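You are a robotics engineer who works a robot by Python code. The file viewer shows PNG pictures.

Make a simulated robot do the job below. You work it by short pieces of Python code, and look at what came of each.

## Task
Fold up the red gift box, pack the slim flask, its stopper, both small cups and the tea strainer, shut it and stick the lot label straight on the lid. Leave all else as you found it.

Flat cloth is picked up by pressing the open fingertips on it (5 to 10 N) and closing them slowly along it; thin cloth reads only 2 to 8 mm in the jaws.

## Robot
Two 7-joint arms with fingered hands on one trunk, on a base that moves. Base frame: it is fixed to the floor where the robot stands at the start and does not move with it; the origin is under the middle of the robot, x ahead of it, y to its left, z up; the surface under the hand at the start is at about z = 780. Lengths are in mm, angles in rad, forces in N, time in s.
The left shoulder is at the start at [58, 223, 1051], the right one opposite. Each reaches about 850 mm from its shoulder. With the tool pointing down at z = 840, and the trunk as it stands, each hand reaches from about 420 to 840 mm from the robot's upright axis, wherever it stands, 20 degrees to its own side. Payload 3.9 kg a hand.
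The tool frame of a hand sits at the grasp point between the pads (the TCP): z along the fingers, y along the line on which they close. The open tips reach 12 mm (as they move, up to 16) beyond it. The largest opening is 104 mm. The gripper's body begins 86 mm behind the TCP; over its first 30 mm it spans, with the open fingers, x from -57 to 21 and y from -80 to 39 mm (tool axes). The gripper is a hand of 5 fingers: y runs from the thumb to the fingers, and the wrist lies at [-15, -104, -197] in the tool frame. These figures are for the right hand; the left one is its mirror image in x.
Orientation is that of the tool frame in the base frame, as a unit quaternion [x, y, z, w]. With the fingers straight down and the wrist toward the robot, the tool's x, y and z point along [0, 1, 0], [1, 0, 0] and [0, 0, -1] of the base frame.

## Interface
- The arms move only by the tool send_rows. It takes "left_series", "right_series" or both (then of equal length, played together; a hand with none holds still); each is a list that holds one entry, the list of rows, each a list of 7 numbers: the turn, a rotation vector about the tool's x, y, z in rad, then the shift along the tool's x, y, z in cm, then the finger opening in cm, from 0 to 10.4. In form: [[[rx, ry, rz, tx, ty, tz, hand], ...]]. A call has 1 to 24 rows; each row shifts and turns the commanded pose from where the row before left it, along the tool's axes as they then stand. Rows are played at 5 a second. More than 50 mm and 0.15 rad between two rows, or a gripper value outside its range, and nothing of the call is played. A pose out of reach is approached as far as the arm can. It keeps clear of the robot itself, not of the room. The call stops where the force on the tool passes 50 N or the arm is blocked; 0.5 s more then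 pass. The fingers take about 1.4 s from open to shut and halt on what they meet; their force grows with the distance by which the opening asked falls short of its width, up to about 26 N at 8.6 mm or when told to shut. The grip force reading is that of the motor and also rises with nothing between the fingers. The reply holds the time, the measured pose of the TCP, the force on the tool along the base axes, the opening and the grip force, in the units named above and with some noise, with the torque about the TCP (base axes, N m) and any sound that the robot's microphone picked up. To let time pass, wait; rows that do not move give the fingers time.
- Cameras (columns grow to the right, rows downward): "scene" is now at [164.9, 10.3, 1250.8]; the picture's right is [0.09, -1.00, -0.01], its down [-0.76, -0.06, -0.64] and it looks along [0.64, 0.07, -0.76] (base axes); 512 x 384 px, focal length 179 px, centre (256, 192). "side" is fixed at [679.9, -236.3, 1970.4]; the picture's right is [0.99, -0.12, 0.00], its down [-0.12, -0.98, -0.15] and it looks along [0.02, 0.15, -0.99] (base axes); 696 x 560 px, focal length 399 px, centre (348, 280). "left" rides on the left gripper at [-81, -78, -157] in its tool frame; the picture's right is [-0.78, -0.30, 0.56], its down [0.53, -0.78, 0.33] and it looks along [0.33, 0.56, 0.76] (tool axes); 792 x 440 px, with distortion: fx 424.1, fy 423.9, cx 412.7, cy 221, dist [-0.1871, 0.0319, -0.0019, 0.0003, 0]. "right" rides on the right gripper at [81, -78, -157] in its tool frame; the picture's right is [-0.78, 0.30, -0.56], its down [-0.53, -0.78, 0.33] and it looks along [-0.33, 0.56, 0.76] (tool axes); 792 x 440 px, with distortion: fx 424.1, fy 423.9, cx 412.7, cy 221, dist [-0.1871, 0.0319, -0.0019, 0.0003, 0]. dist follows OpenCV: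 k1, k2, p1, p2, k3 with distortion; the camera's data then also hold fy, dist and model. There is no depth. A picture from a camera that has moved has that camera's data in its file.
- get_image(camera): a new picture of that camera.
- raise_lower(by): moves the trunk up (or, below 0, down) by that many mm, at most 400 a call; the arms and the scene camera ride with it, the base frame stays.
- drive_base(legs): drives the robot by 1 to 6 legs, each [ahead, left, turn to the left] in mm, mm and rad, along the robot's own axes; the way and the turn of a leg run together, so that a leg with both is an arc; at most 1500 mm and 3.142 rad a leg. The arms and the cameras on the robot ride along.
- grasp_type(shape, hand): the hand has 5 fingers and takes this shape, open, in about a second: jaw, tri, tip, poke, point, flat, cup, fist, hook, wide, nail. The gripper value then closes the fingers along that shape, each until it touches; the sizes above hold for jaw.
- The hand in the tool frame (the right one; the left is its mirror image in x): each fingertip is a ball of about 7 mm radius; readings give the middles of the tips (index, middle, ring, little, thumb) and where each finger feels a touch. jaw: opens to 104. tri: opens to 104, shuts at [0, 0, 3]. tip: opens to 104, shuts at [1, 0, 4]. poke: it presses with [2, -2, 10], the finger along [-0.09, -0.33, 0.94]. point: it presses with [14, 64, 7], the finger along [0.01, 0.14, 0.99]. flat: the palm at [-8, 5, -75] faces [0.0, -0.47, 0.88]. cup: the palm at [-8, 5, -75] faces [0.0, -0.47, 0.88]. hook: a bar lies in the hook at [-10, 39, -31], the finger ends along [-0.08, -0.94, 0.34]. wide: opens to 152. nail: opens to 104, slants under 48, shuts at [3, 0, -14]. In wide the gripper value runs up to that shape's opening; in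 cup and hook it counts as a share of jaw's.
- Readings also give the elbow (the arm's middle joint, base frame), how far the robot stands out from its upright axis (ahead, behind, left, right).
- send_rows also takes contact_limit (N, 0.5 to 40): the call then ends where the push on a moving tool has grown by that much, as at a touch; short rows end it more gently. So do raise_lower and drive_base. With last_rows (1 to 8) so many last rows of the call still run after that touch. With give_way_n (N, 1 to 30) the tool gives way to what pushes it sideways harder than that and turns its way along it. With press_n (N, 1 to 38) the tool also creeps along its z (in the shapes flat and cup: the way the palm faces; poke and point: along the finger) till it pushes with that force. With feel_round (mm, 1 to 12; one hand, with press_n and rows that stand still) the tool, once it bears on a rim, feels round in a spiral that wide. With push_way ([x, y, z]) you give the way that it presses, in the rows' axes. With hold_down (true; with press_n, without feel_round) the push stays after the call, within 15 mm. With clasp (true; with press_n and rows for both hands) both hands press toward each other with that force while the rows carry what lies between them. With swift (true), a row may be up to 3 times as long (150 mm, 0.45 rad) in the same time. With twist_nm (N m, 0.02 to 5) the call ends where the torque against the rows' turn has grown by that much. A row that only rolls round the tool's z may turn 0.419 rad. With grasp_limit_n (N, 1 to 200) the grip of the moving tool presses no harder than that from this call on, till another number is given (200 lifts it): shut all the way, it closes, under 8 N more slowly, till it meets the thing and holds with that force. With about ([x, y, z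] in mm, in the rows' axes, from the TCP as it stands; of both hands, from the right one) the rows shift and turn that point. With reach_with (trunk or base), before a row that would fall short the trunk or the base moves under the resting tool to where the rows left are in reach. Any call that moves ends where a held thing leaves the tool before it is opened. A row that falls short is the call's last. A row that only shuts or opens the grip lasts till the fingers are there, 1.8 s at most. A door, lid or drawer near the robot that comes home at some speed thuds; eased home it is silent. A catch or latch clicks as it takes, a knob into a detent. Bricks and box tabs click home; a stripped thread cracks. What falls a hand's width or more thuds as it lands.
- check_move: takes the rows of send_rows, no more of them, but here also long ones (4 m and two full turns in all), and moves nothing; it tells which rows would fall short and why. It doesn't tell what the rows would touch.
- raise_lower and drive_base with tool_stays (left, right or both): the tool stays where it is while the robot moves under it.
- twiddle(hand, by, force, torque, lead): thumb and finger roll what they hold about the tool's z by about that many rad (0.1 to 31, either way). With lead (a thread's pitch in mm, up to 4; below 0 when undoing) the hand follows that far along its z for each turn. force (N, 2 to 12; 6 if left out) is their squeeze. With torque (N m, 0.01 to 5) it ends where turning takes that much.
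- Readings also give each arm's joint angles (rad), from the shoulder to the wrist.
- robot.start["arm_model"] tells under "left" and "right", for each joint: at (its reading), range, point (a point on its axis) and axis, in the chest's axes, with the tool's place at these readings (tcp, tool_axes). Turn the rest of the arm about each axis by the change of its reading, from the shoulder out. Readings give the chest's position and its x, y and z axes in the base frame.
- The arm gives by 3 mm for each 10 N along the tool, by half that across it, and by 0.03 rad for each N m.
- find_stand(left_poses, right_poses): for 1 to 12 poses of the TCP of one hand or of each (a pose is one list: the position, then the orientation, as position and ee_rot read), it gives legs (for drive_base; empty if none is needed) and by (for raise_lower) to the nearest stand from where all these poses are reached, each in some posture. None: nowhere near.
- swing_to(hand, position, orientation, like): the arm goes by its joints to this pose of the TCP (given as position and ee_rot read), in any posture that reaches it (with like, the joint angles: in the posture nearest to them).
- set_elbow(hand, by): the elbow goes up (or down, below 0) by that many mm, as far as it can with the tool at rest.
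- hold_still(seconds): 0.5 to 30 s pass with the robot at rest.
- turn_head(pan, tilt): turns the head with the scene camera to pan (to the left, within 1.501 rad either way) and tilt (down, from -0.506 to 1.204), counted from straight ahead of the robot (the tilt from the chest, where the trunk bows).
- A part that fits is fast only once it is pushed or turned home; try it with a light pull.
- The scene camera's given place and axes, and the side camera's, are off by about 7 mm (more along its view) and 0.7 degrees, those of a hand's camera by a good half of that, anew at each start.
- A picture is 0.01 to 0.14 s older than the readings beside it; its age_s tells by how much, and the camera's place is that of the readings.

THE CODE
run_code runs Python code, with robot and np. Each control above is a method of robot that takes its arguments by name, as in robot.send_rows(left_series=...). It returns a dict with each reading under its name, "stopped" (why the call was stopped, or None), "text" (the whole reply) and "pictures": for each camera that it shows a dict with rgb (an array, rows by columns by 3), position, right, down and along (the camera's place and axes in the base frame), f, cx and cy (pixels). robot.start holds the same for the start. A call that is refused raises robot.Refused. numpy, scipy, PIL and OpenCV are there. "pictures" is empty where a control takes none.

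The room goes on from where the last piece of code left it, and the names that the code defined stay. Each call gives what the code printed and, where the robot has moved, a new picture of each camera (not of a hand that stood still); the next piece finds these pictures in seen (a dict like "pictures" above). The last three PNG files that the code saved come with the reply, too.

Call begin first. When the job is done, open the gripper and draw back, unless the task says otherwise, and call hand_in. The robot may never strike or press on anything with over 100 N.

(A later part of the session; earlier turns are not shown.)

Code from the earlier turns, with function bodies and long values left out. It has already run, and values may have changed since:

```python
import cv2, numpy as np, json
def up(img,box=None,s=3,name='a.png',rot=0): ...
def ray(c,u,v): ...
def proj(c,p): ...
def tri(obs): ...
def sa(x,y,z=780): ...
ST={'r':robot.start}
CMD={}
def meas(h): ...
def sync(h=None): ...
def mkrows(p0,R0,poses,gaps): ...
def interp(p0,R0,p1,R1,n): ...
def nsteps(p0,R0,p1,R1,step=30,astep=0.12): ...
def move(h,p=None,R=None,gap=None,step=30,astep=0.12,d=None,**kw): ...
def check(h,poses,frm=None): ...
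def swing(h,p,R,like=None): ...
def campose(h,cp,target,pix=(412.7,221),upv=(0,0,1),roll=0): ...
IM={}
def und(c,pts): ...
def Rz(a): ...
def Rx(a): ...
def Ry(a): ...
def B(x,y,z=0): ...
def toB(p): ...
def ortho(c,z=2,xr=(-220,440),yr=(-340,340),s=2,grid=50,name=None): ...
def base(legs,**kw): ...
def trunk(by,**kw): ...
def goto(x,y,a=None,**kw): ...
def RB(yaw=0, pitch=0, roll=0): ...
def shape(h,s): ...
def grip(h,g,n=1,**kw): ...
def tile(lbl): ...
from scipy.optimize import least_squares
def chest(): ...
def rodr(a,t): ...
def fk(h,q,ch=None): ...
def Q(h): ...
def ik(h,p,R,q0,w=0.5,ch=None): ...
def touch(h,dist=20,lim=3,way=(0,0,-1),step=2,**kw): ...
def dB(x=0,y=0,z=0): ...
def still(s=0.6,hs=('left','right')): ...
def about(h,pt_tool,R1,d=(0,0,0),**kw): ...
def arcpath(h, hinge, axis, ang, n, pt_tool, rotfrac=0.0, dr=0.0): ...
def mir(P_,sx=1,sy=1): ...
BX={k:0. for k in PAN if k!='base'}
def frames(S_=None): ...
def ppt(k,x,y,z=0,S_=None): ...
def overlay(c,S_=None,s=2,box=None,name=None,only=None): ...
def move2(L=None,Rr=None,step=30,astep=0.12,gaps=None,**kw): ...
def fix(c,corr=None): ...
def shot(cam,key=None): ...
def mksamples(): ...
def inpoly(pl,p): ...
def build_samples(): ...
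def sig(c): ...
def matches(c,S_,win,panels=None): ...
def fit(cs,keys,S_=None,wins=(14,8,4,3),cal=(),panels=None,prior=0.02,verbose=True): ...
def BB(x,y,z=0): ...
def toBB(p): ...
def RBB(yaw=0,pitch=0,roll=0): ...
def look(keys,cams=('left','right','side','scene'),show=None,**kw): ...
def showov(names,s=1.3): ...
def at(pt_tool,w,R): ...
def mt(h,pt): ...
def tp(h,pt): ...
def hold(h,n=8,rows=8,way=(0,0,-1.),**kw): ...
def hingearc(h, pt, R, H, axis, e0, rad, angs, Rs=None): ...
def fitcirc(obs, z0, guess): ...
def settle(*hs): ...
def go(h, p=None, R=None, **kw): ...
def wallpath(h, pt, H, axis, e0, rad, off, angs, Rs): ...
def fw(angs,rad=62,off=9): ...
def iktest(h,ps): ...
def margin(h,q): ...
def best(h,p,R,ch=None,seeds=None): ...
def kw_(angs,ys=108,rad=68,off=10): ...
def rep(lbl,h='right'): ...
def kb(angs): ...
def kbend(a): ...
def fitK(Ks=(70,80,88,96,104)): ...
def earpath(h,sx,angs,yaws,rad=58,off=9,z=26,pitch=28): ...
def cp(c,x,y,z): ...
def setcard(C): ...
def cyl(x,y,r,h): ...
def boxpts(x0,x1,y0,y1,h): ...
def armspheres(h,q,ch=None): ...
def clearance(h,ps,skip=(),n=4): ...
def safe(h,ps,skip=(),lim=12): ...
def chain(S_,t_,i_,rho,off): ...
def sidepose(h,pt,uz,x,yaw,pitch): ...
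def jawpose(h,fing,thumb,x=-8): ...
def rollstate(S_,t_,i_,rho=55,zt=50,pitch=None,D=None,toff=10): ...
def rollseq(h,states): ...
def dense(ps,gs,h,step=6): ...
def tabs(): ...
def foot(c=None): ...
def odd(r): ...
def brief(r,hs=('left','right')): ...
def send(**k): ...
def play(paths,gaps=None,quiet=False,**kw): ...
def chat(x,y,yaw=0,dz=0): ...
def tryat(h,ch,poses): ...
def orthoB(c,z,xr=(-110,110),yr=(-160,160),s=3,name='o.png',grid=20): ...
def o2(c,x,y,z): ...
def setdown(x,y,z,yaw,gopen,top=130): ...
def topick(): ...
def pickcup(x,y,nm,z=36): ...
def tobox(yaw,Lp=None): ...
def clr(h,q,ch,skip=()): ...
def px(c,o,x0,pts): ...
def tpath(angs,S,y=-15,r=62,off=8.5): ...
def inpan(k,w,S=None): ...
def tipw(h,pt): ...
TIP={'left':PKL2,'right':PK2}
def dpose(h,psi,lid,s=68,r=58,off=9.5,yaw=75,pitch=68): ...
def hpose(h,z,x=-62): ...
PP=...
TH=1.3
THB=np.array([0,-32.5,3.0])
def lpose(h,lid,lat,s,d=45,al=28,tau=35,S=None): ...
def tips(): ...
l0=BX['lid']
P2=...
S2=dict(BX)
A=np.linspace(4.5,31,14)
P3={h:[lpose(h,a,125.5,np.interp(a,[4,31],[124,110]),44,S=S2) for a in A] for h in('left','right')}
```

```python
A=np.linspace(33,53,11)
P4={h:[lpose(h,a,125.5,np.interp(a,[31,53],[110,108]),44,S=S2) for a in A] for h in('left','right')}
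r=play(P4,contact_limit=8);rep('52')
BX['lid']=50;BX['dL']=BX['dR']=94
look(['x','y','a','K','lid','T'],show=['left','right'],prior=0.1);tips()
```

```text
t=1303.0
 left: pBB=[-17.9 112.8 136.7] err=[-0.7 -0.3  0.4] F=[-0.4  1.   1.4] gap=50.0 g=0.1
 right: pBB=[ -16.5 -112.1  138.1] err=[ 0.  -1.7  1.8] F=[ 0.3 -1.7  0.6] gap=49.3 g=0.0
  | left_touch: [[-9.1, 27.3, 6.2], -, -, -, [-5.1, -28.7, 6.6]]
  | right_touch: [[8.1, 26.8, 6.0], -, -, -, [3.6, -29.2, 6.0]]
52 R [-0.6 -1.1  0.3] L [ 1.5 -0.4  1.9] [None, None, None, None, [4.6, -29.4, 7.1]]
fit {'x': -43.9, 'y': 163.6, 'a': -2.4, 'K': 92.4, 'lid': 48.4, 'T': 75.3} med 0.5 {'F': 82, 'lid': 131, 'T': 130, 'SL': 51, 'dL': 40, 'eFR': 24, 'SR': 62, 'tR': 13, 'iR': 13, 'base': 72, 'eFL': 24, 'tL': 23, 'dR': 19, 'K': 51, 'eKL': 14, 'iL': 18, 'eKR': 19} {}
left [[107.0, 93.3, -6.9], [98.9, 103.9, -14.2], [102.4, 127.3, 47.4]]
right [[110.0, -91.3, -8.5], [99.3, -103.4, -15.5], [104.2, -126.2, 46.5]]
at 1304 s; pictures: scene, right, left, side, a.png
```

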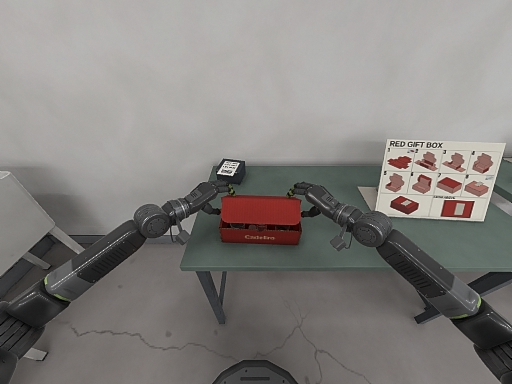

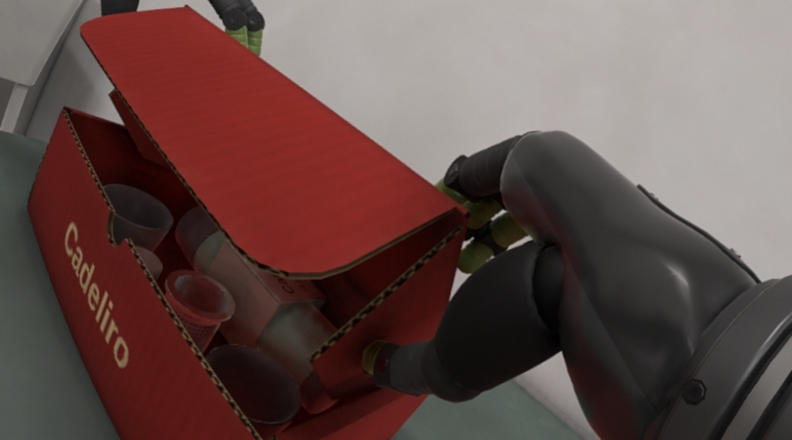

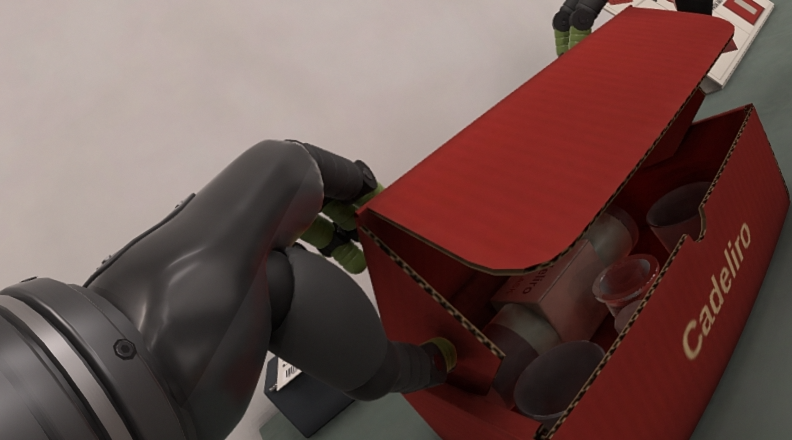

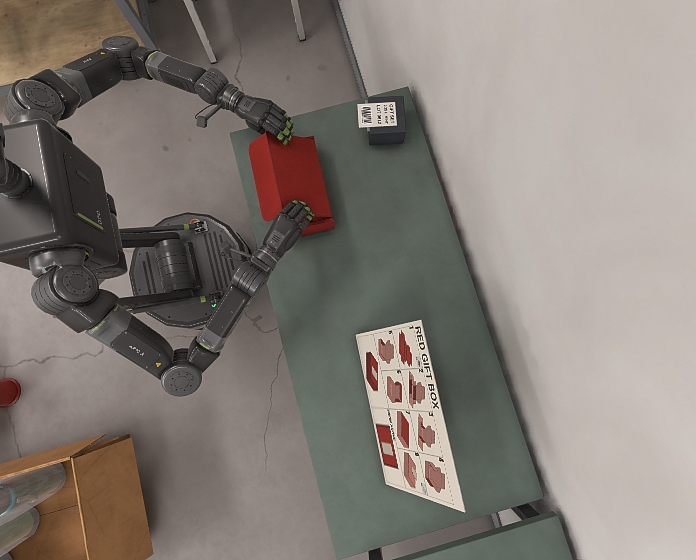

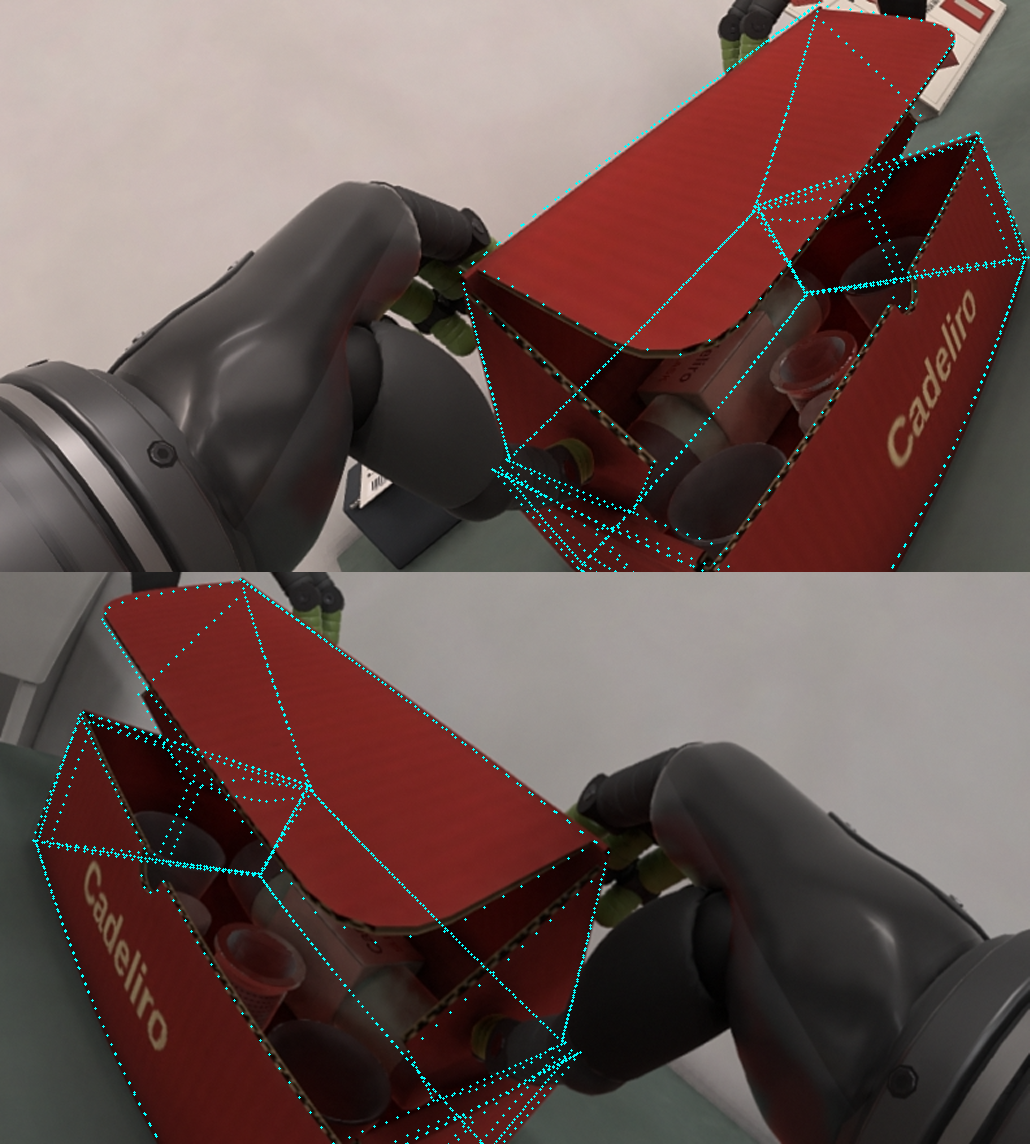

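```python
from scipy.optimize import brentq
GT=6.2
def tpose(lid,T,r=50,off=8.5,offl=8.5,y=35,S=None,D=GT*10+15):
    S={**(S or BX),'lid':lid,'T':T}
    Tp=ppt('T',321+r,y,-off,S)
    s=brentq(lambda s:np.linalg.norm(ppt('lid',162+s,y,-offl,S)-Tp)-D,40,175)
    Fp=ppt('lid',162+s,y,-offl,S);d=toBB(Fp)-toBB(Tp);pitch=np.degrees(np.arctan2(d[2],d[0]))
    return at([0,0,3.7],(Fp+Tp)/2,RBB(0,pitch)),s,pitch
l1=BX['lid']
for lid,T,off in [(l1,75,15),(l1+4,75,8.5),(l1+5,90,8.5),(l1+6,107,8.5),(l1+16,107,8.5)]:
    ps,s,pi=tpose(lid,T,off=off);print(lid,T,round(s),round(pi),toBB(ppt('T',396,0,0,{**BX,'lid':lid,'T':T})).round(1));iktest('right',[ps])
out={h:[lpose(h,53,lat,108,44,S=S2) for lat in (129,132)] for h in ('left','right')}
play(out,quiet=True)
P0=tpose(l1,75,off=16,offl=14)[0]
ps=[lpose('right',50,200,112,40,S=S2),(BB(-60,-150,230),RBB(25,10)),(P0[0]+[0,0,55],P0[1]),P0]
safe('right',ps)
move('right',*ps[0],step=10,quiet=True);move('right',*ps[1],gap=GT,quiet=True);go('right',*ps[2])
look(['x','y','a','K','lid','T'],show=['left','right'],prior=0.1);tips()
```

```text
48.445175394173525 75 130 4 [-105.9    0.   138.8]
right [ 1.3  0.1 -1.   1.7  0.5 -1.9  1.2] 0.0 elbow [-276.  -72.  221.] wrist [-218.  191.  361.]
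52.445175394173525 75 126 10 [-109.4   -0.   125.8]
right [ 1.2  0.1 -1.   1.8  0.2 -1.9  1.1] 0.0 elbow [-294.  -61.  177.] wrist [-238.  192.  335.]
53.445175394173525 90 117 15 [-95.5   0.  109.5]
right [ 1.   0.1 -0.9  1.9  0.  -1.8  1. ] 0.0 elbow [-315.  -50.  143.] wrist [-248.  192.  311.]
54.445175394173525 107 103 17 [-75.8   0.   97.2]
right [ 0.9  0.  -0.9  1.8 -0.1 -1.8  0.9] 0.0 elbow [-330.  -39.  122.] wrist [-241.  192.  297.]
64.44517539417353 107 103 27 [-76.1  -0.   70.3]
right [ 0.7 -0.  -0.8  1.9 -0.4 -1.6  0.8] 0.0 elbow [-387.  -25.   68.] wrist [-274.  193.  246.]
right every row is in reach {}
fit {'x': -44.0, 'y': 163.3, 'a': -2.3, 'K': 90.1, 'lid': 52.2, 'T': 72.1} med 0.52 {'F': 96, 'lid': 126, 'T': 100, 'SL': 46, 'dL': 39, 'eFR': 47, 'SR': 79, 'tR': 19, 'iR': 26, 'dR': 12, 'base': 97, 'K': 81, 'tL': 28, 'eKL': 15, 'iL': 15, 'eKR': 21, 'eFL': 17} {}
left [[109.9, 98.5, -7.0], [100.9, 109.5, -13.7], [106.5, 133.1, 47.9]]
right [[173.0, 40.6, -57.8], [173.3, 23.8, -57.5], [226.6, 34.6, -1.9]]
at 1312 s; pictures: scene, right, left, side, a.png
```

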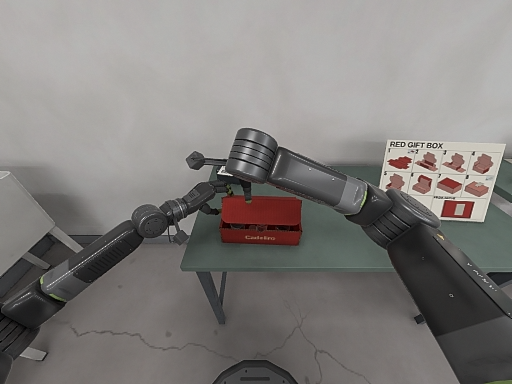

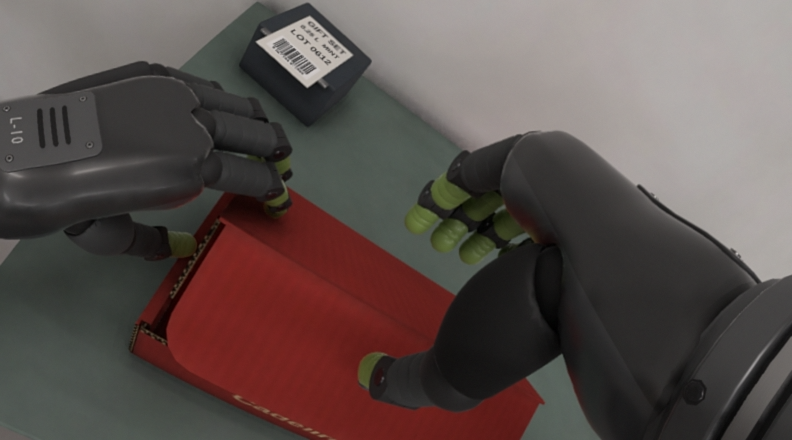

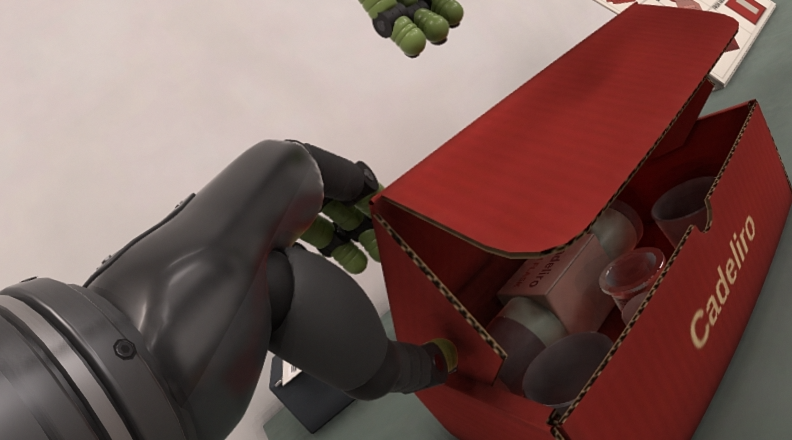

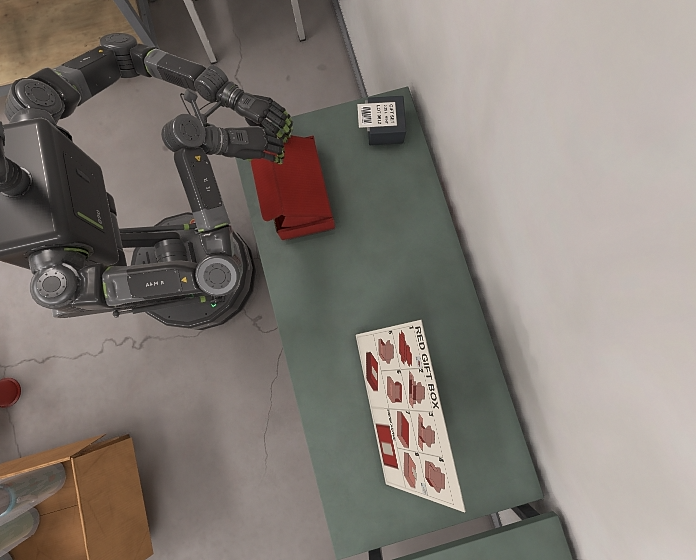

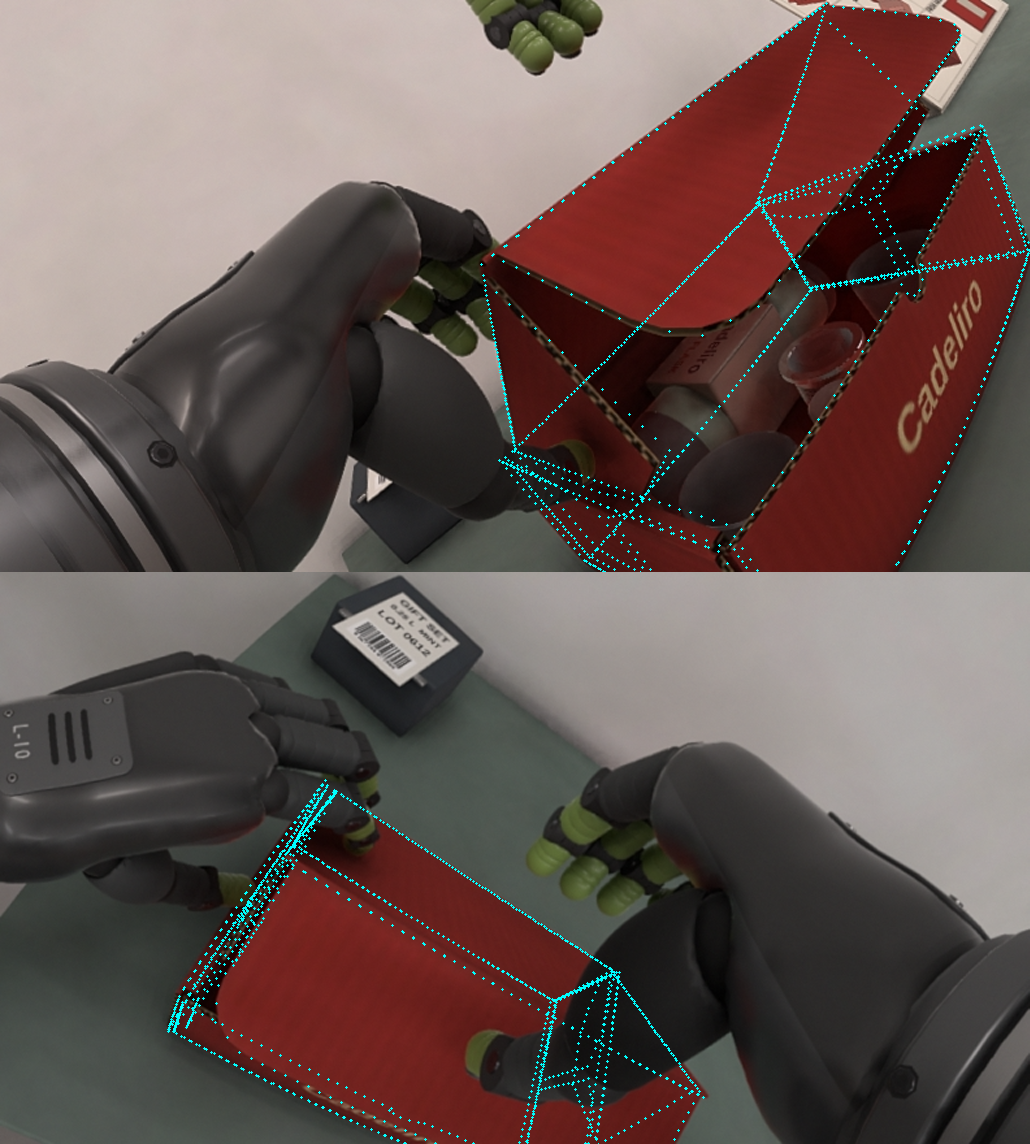

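```python
S3=dict(BX)
P0=tpose(52.2,73,off=16,offl=14,S=S3)[0];P1=tpose(53.5,73,off=13,offl=8.0,S=S3)[0]
move('right',*P0,step=8,contact_limit=4);move('right',*P1,step=3,contact_limit=5)
ps=[lpose('left',50,190,112,38,S=S2),(BB(-10,270,170),RBB(-50,30))];safe('left',ps)
move('left',*ps[0],step=8,quiet=True);move('left',*ps[1],quiet=True)
shape('left','poke');robot.hold_still(seconds=1.0);settle('left');TIP['left']=np.array(ST['r']['left_fingertips'][0]);print(TIP['left'])
RK=RBB(-55,32)
ps=[at(TIP['left'],BB(100,190,85),RK),at(TIP['left'],BB(101,116,68),RK),at(TIP['left'],BB(90,116,68),RK)];safe('left',ps);iktest('left',ps)
go('left',*ps[0],step=15);r=move('left',*ps[1],step=6,contact_limit=2.5)
look(['x','y','a','K','lid','T'],show=['left','right'],prior=0.1);tips()
```

```text
t=1314.8
 right: pBB=[-56.7  34.2 172.7] err=[ 0.4 -0.8 -1.5] F=[ 0.8 -0.2  0. ] gap=61.1 g=0.1
t=1316.1
 right: pBB=[-57.2  32.9 166.1] err=[-0.7 -2.   1. ] F=[0.5 0.4 2.4] gap=61.2 g=0.0
  | right_touch: [[5.1, 34.4, 9.5], [-13.1, 36.4, 11.9], -, -, -]
left every row is in reach {}
[-1.9  0.2  2.7]
left every row is in reach {}
left [ 1.1  0.5 -0.8  0.9  1.9 -0.9 -1.2] 0.0 elbow [-328.  556.  189.] wrist [-27. 522. 199.]
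left [ 1.1  0.4 -0.8  1.   1.8 -0.8 -1.1] 0.0 elbow [-321.  528.  175.] wrist [-29. 448. 182.]
left [ 1.1  0.5 -0.8  1.1  1.8 -0.8 -1. ] 0.0 elbow [-329.  539.  171.] wrist [-40. 449. 182.]
t=1330.9
 left: pBB=[102.1 118.6  70.4] err=[0.5 0.1 0.2] F=[-0.4  0.4 -0.1] gap=0.0 g=0.1
  | left_touch: [-, -, -, -, [-7.3, -15.6, -24.1]]
fit {'x': -44.6, 'y': 164.8, 'a': -2.4, 'K': 90.1, 'lid': 53.6, 'T': 71.8} med 0.59 {'K': 33, 'lid': 67, 'SL': 62, 'base': 101, 'F': 99, 'eFL': 20, 'tL': 41, 'T': 44, 'eKL': 6, 'iL': 16, 'dL': 42, 'eFR': 37, 'eKR': 19, 'SR': 65, 'tR': 11, 'iR': 11, 'dR': 1} {}
left [[-25.1, 114.8, -1.0], [5.8, 145.3, -28.4], [10.8, 133.2, -18.2]]
right [[129.9, 36.5, -8.3], [130.3, 20.4, -8.5], [187.7, 31.2, 42.7]]
at 1331 s; pictures: scene, right, left, side, a.png
```

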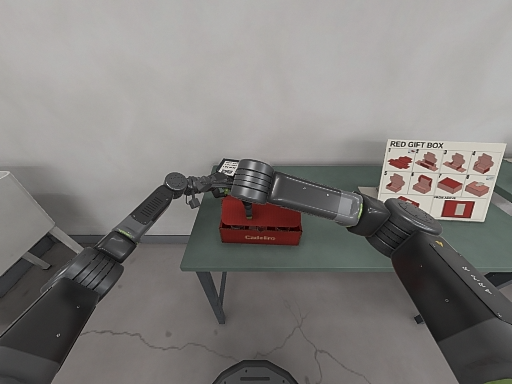

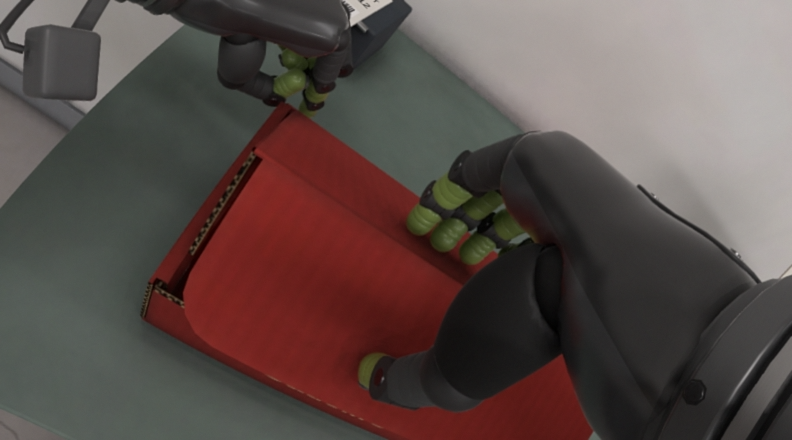

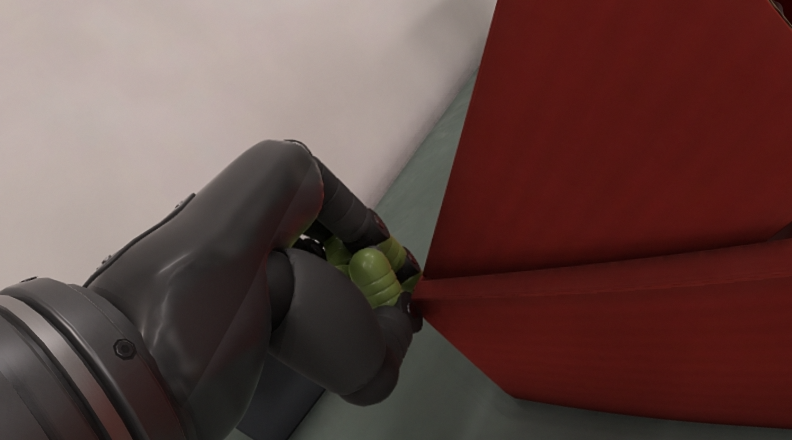

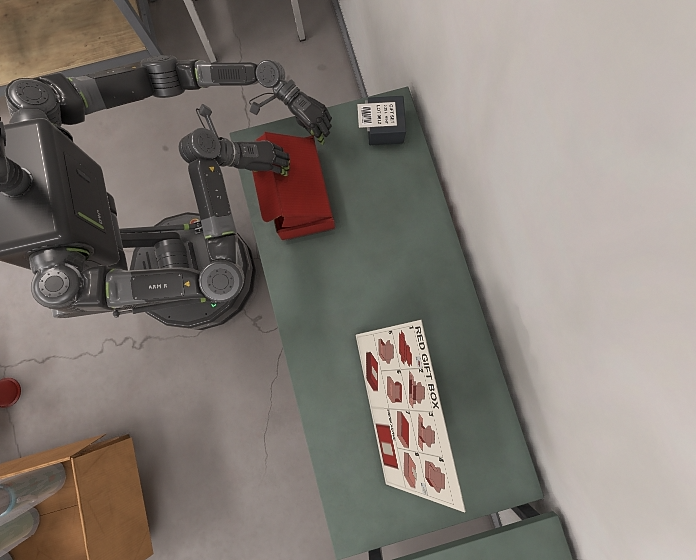

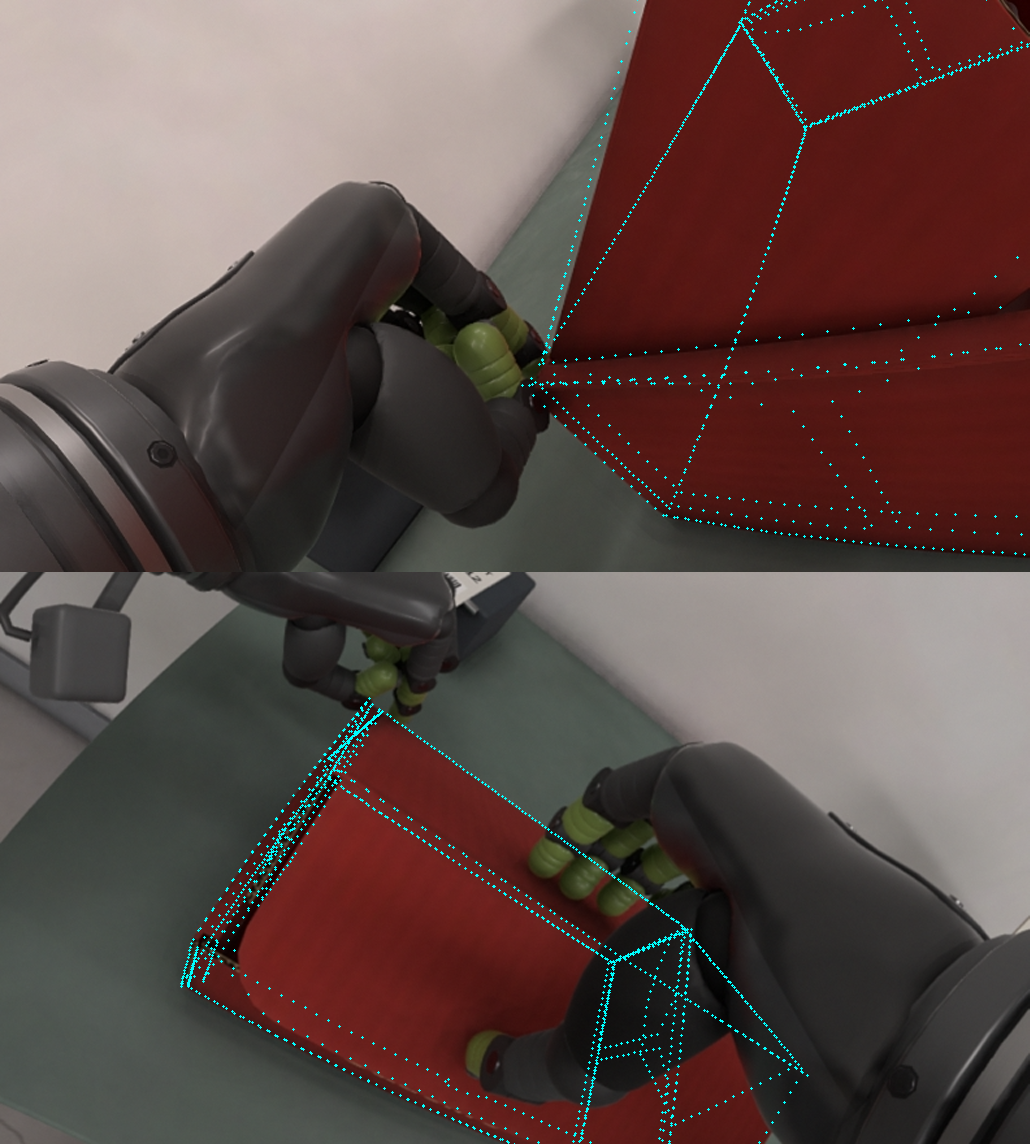

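```python
move('left',*at(TIP['left'],BB(101,122,71),RK),step=3,quiet=True)
r=move('left',*at(TIP['left'],BB(90.5,122,71),RK),step=2,contact_limit=3);print(tp('left',TIP['left']))
S3=dict(BX);S3['K']=90
seq=[(54,73,11),(54.5,76,8.3)]+[(55+2*f,80+27*f,8.3) for f in np.linspace(0,1,10)]
ps=[tpose(l,T,off=o,offl=8.3,S=S3)[0] for l,T,o in seq];safe('right',ps)
r=play({'right':ps},contact_limit=10);rep('T107')
BX['lid']=57;BX['T']=105
look(['x','y','a','K','lid','T'],show=['left','right'],prior=0.1);tips()
print('tuck tip',toBB(ppt('T',396,0,0)).round(1),'wall top',toBB(ppt('F',-162.5,30,0)).round(1))
```

```text
t=1333.4
 left: pBB=[ 91.8 125.5  71.9] err=[ 0.7  1.1 -1.3] F=[-0.  -0.1 -0.5] gap=0.0 g=0.0
[ 91.2 123.1  69.7]
right every row is in reach {}
t=1336.4
 right: pBB=[-38.   33.6 137.2] err=[-0.4 -1.4 -0.4] F=[-2.4  0.3  2. ] gap=59.9 g=0.3
  | right_touch: [-, -, [-27.2, 25.5, 4.9], -, [0.4, -37.5, 6.7]]
T107 R [-2.2 -0.1  2.1] L [ 2.3 -0.1  1.1] [None, None, [-27.0, 25.7, 5.6], None, [0.3, -38.1, 5.8]]
fit {'x': -43.1, 'y': 166.8, 'a': -2.4, 'K': 89.4, 'lid': 60.6, 'T': 99.8} med 0.75 {'K': 40, 'lid': 56, 'dL': 42, 'base': 88, 'F': 109, 'SL': 61, 'tL': 41, 'T': 35, 'eKL': 14, 'iL': 33, 'eFR': 25, 'eKR': 16, 'SR': 52, 'tR': 1, 'iR': 9, 'eFL': 19} {}
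left [[-11.9, 118.5, 6.2], [15.3, 150.6, -24.5], [21.5, 138.5, -14.9]]
right [[106.0, 37.9, -9.1], [105.1, 20.6, -9.8], [160.2, 31.8, 46.4]]
tuck tip [-81.4  -0.   91.3] wall top [-85.   30.   82.7]
at 1337 s; pictures: scene, right, left, side, a.png
```

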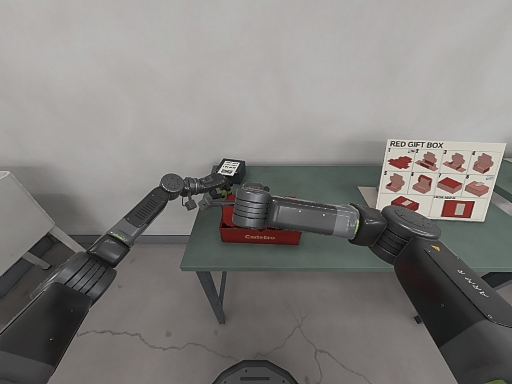

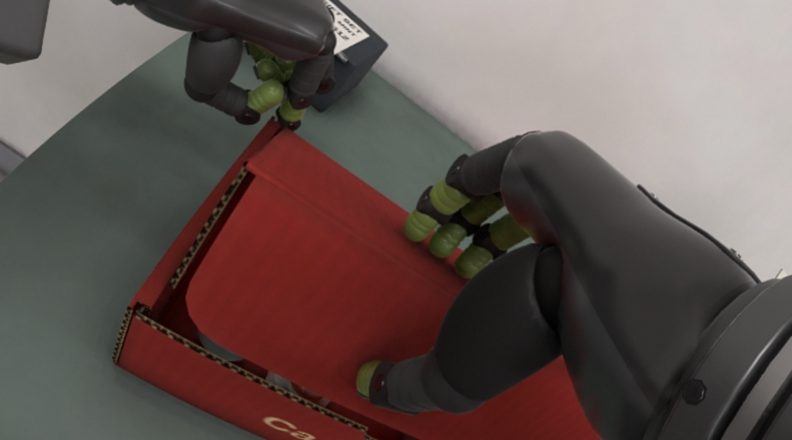

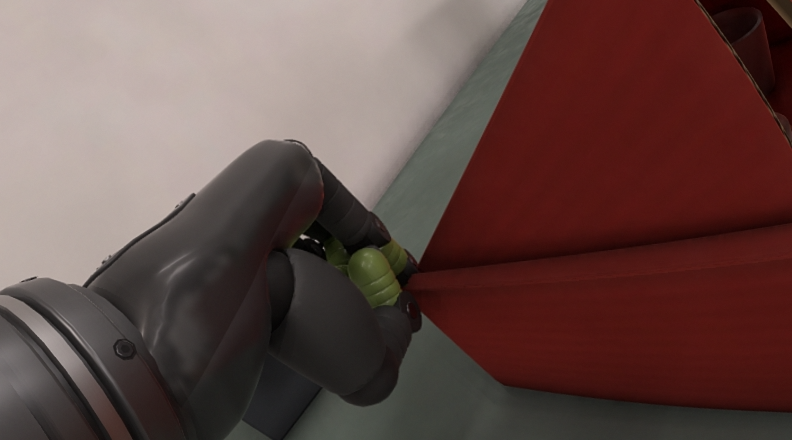

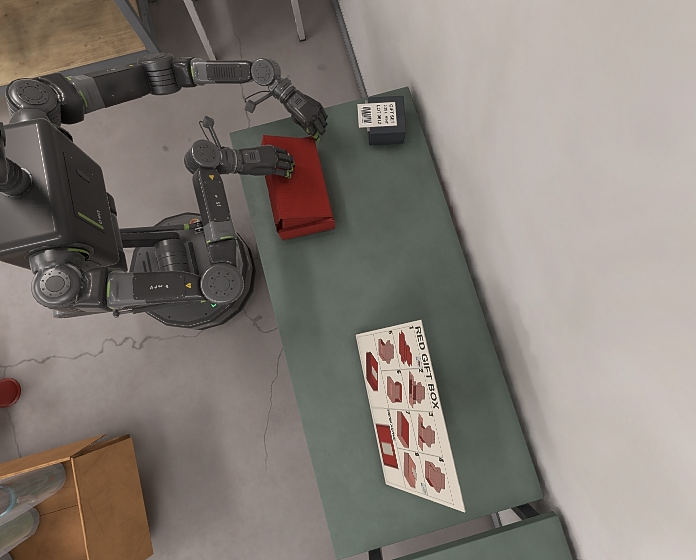

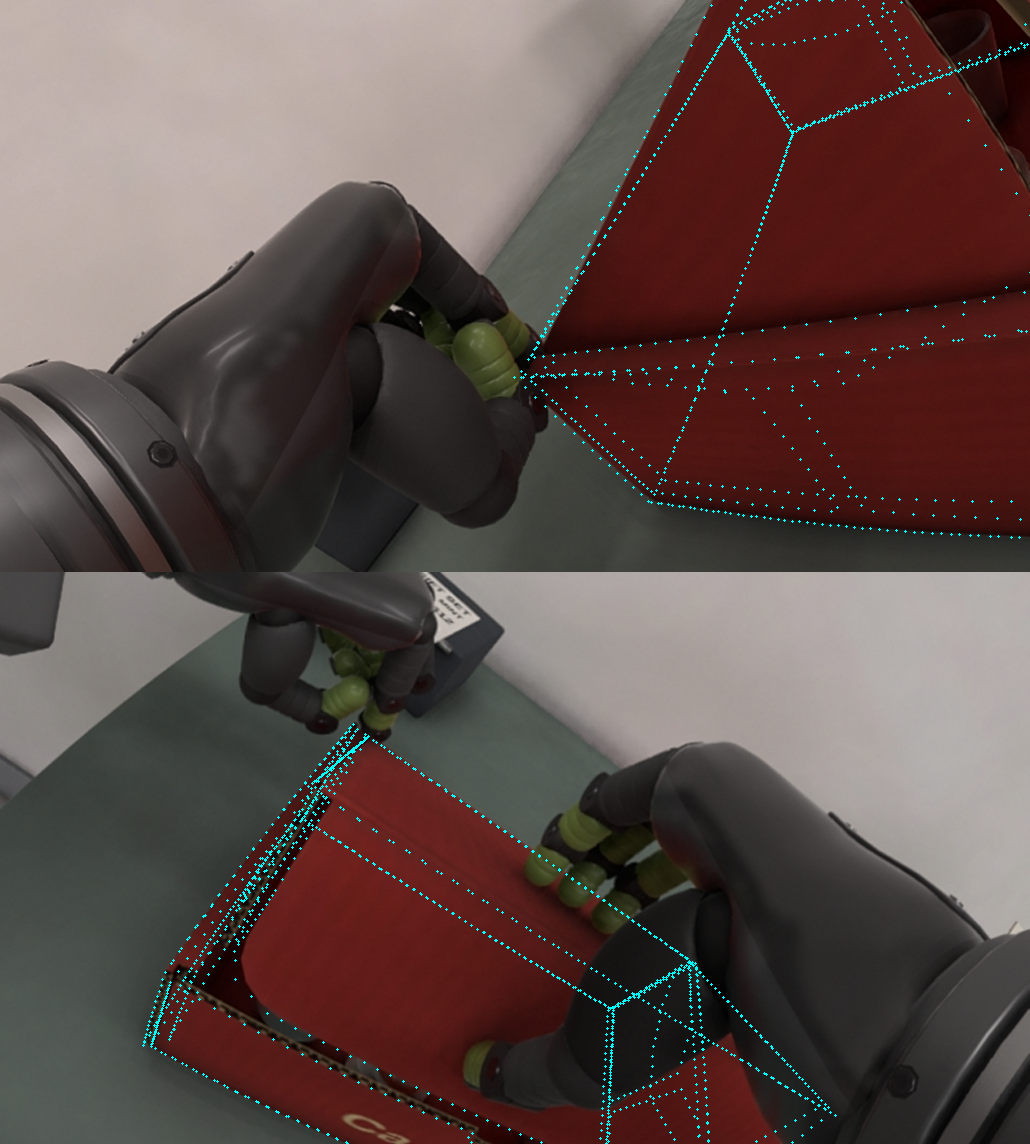

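```python
print(ST['r']['right_fingertips'],inpan('T',tipw('right',[0.3,-38.1,5.8])).round(1))
Rl,tl=frames()['lid'];es=Rl[:,0];ax=-Rl[:,1];Hh=ppt('lid',162,0,0)
p0,R0=CMD['right']
ps=[(p0-es*d,R0) for d in (1.5,3,4)]
play({'right':ps},contact_limit=8,quiet=True)
c=shot('right');up(c['rgb'],(100,240,420,440),3,'b.png')
p0,R0=CMD['right']
def rot_h(p0,R0,a): M=rodr(ax,np.radians(a));return Hh+M@(p0-Hh),M@R0
r=play({'right':[rot_h(p0,R0,a) for a in np.linspace(1,7.5,9)]},contact_limit=5);rep('down')
BX['lid']+=7;BX['T']=104
look(['x','y','a','K','lid','T'],prior=0.1);tips()
print('tuck tip',toBB(ppt('T',396,0,0)).round(1))
up(IM['right']['rgb'],(60,200,480,440),3,'a.png')
```

```text
[[6.4, 34.5, 3.9], [-10.9, 35.6, 4.0], [-26.4, 30.1, 0.5], [-42.9, 32.7, -11.5], [0.6, -43.0, 3.0]] [365.8  31.6  -3.4]
t=1340.6
 right: pBB=[-40.9  31.  119.2] err=[ 0.7 -1.9 -0.5] F=[-2.5 -0.7  0.8] gap=60.1 g=0.1
  | right_touch: [-, -, -, -, [0.2, -32.7, 5.5]]
down R [-1.6 -0.3  0.8] L [ 1.  -0.8  1.3] [None, None, None, None, [0.3, -34.1, 6.0]]
fit {'x': -42.8, 'y': 165.4, 'a': -2.3, 'K': 90.8, 'lid': 61.1, 'T': 103.5} med 0.88 {'K': 83, 'lid': 129, 'dL': 45, 'SR': 53, 'tR': 15, 'iR': 11, 'dR': 24, 'base': 55, 'F': 53, 'SL': 58, 'tL': 48, 'T': 29, 'eKL': 15, 'iL': 26, 'eFR': 20, 'eKR': 23, 'eFL': 15} {}
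left [[-13.3, 119.7, 5.5], [12.8, 151.8, -26.2], [19.3, 139.7, -16.8]]
right [[97.5, 38.2, -3.4], [98.2, 20.9, -3.3], [146.3, 32.0, 56.5]]
tuck tip [-78.8   0.   84.5]
at 1342 s; pictures: scene, right, side, b.png, a.png
```

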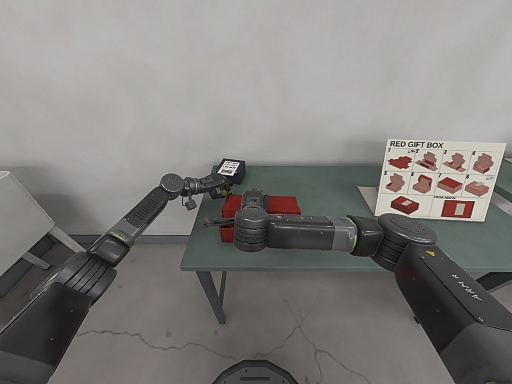

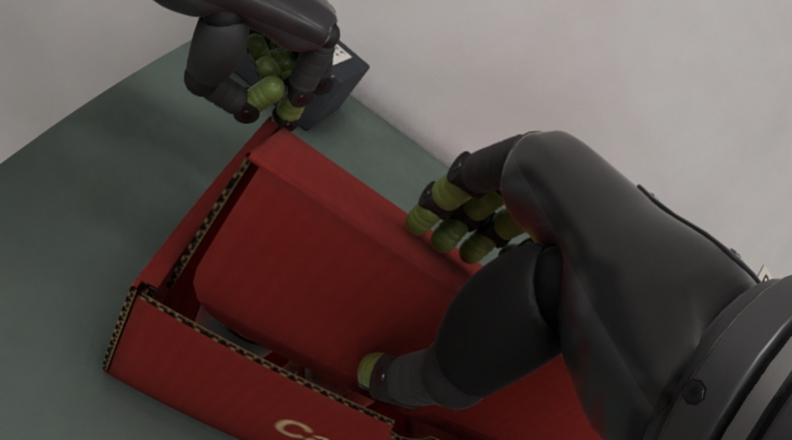

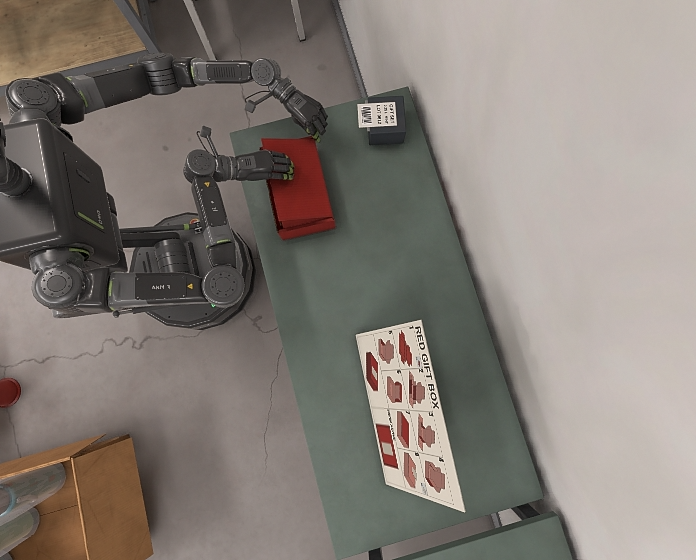

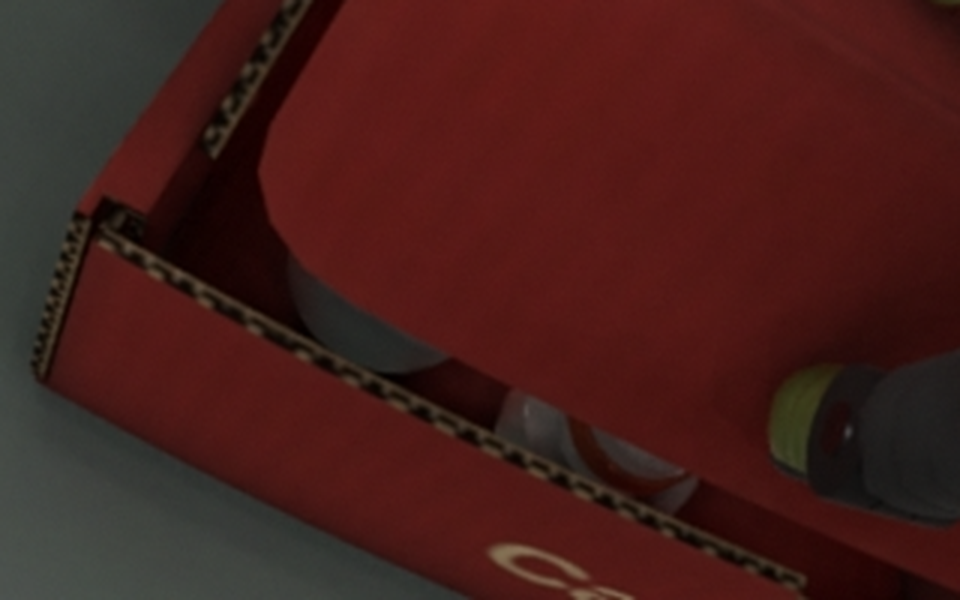

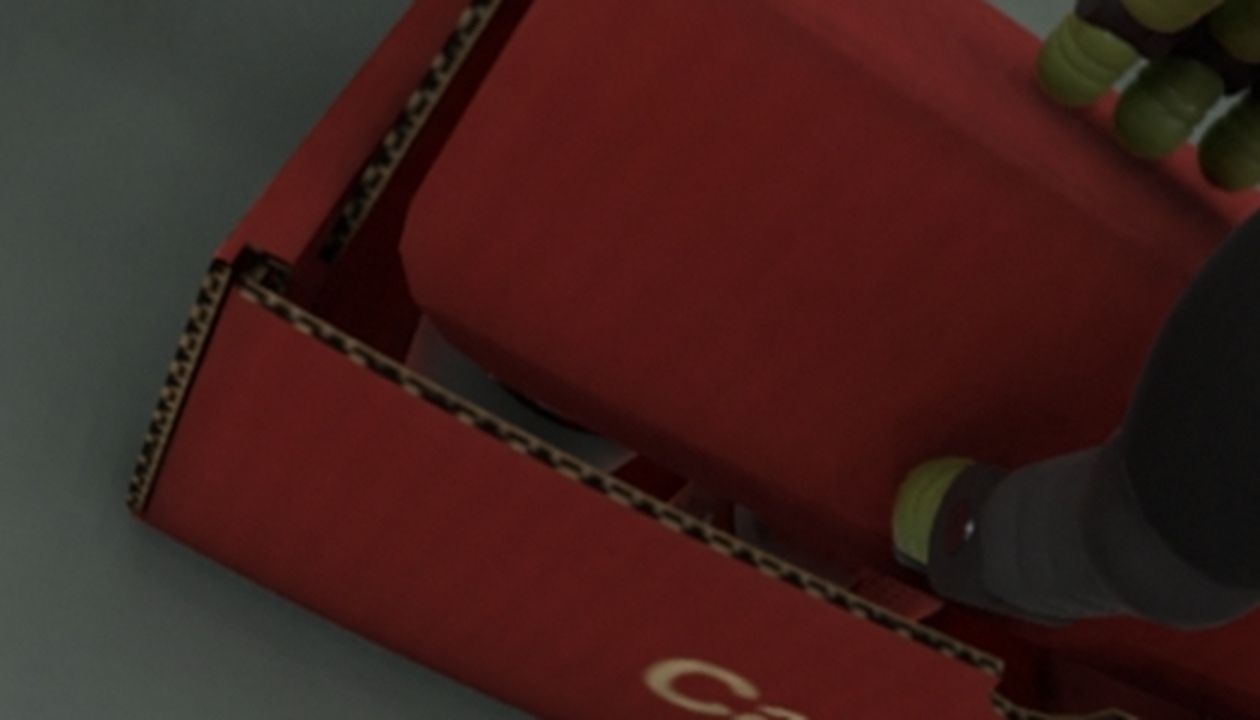

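```python
cr_=IM['right'];cl_=IM['left']
obsT=[((60+400/3,200+245/3),(390,112)),((60+410/3,200+203/3),(376,118)),((60+418/3,200+308/3),(396,98))]
def f(x):
    S={**BX,'K':90,'lid':x[0],'T':x[1]}
    r=[np.ravel(proj(cr_,ppt('lid',321,122.5,-1,S)))-[248,155]]
    for (u,v),(a,b) in obsT: r.append(0.5*(np.ravel(proj(cr_,ppt('T',a,b,-1.3,S)))-[u,v]))
    return np.concatenate(r)
s=least_squares(f,[68,108]);print(s.x,s.fun.round(1))
BX.update(K=90,lid=s.x[0],T=s.x[1]);print('tuck tip',toBB(ppt('T',396,0,0)).round(1));tips()
showov(['left','right'])
```

```text
[ 66.05 114.19] [-5.4 -2.9  0.9  3.  -1.7 -3.2 10.1  4.4]
tuck tip [-63.5   0.   71.8]
left [[-11.8, 119.7, 6.9], [11.9, 151.8, -26.5], [19.1, 139.7, -17.6]]
right [[98.1, 38.2, -9.9], [98.8, 20.9, -9.9], [151.0, 32.0, 46.3]]
at 1342 s; pictures: a.png
```

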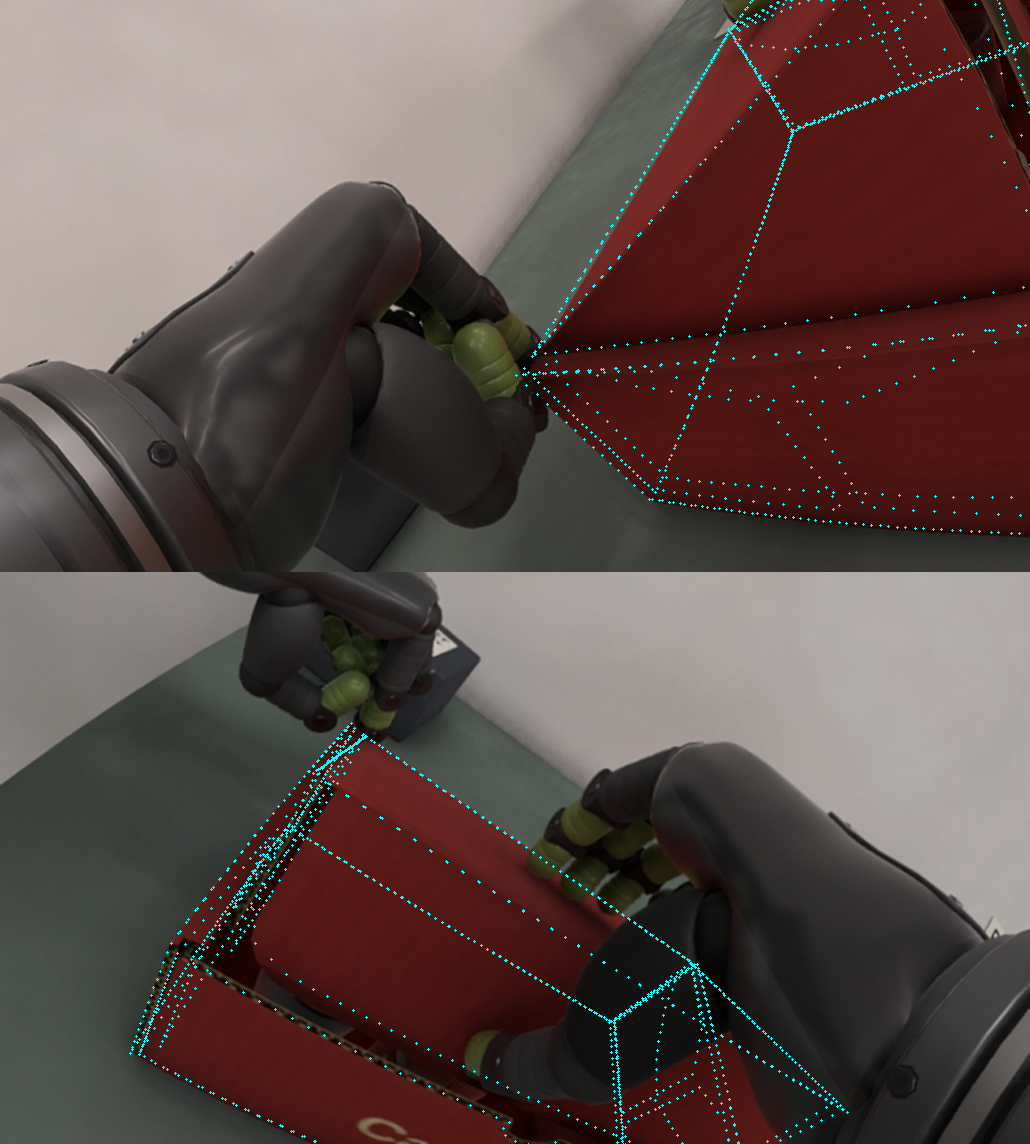

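```python
BX['lid']=66.8
Rl,tl=frames()['lid'];es=Rl[:,0]
p0,R0=CMD['right']
ps=[rot_h(p0+es*d,R0,a) for d,a in zip(np.linspace(2,18,9),np.linspace(0.8,3.5,9))]
r=play({'right':ps},contact_limit=8);rep('thumb off')
FP=np.array([-2,38.5,4.0])
r=about('right',FP,RBB(0,5),step=6,astep=0.06,contact_limit=6)
move('left',d=dB(12,25,5),step=6,quiet=True)
Lp=(BB(-90,260,130),RBB(-60,35));safe('left',[(BB(40,230,130),RK),Lp]);move('left',BB(40,230,130),RK,quiet=True);move('left',*Lp,quiet=True);settle('left')
BX['lid']=70;BX['T']=98
look(['x','y','a','F','K','lid'],show=['left','right'],prior=0.2);tips()
```

```text
t=1344.0
 right: pBB=[-61.8  33.5 117.6] err=[-0.8 -0.7 -0.6] F=[ 2.3 -0.2  2.9] gap=62.5 g=0.0
  | right_touch: [[5.9, 34.4, 7.4], [-11.6, 34.2, 6.0], -, -, -]
thumb off R [ 1.4 -0.9  2.4] L [-0.3  0.7  0.4] [[6.1, 32.0, 8.2], [-11.6, 33.8, 7.0], None, None, None]
t=1346.8
 right: pBB=[-63.6  33.4 132.9] err=[ 0.1 -0.8 -0.1] F=[ 2.  -0.2  0.4] gap=62.3 g=0.0
  | right_touch: [-, [-12.6, 37.8, 11.2], -, -, -]
left every row is in reach {}
fit {'x': -47.1, 'y': 164.7, 'a': -1.6, 'F': 88.4, 'K': 89.3, 'lid': 68.3} med 0.64 {'F': 128, 'K': 70, 'lid': 98, 'T': 46, 'eKL': 26, 'tL': 58, 'iL': 28, 'dL': 59, 'eFR': 40, 'SR': 65, 'dR': 3, 'base': 114, 'SL': 77, 'tR': 4, 'eKR': 20, 'iR': 14, 'eFL': 19} {}
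left [[171.2, 259.6, 20.0], [192.4, 293.3, -13.5], [200.8, 282.1, -4.5]]
right [[114.9, 40.4, -6.5], [114.7, 23.0, -6.5], [183.0, 35.2, 27.4]]
at 1352 s; pictures: scene, right, left, side, a.png
```

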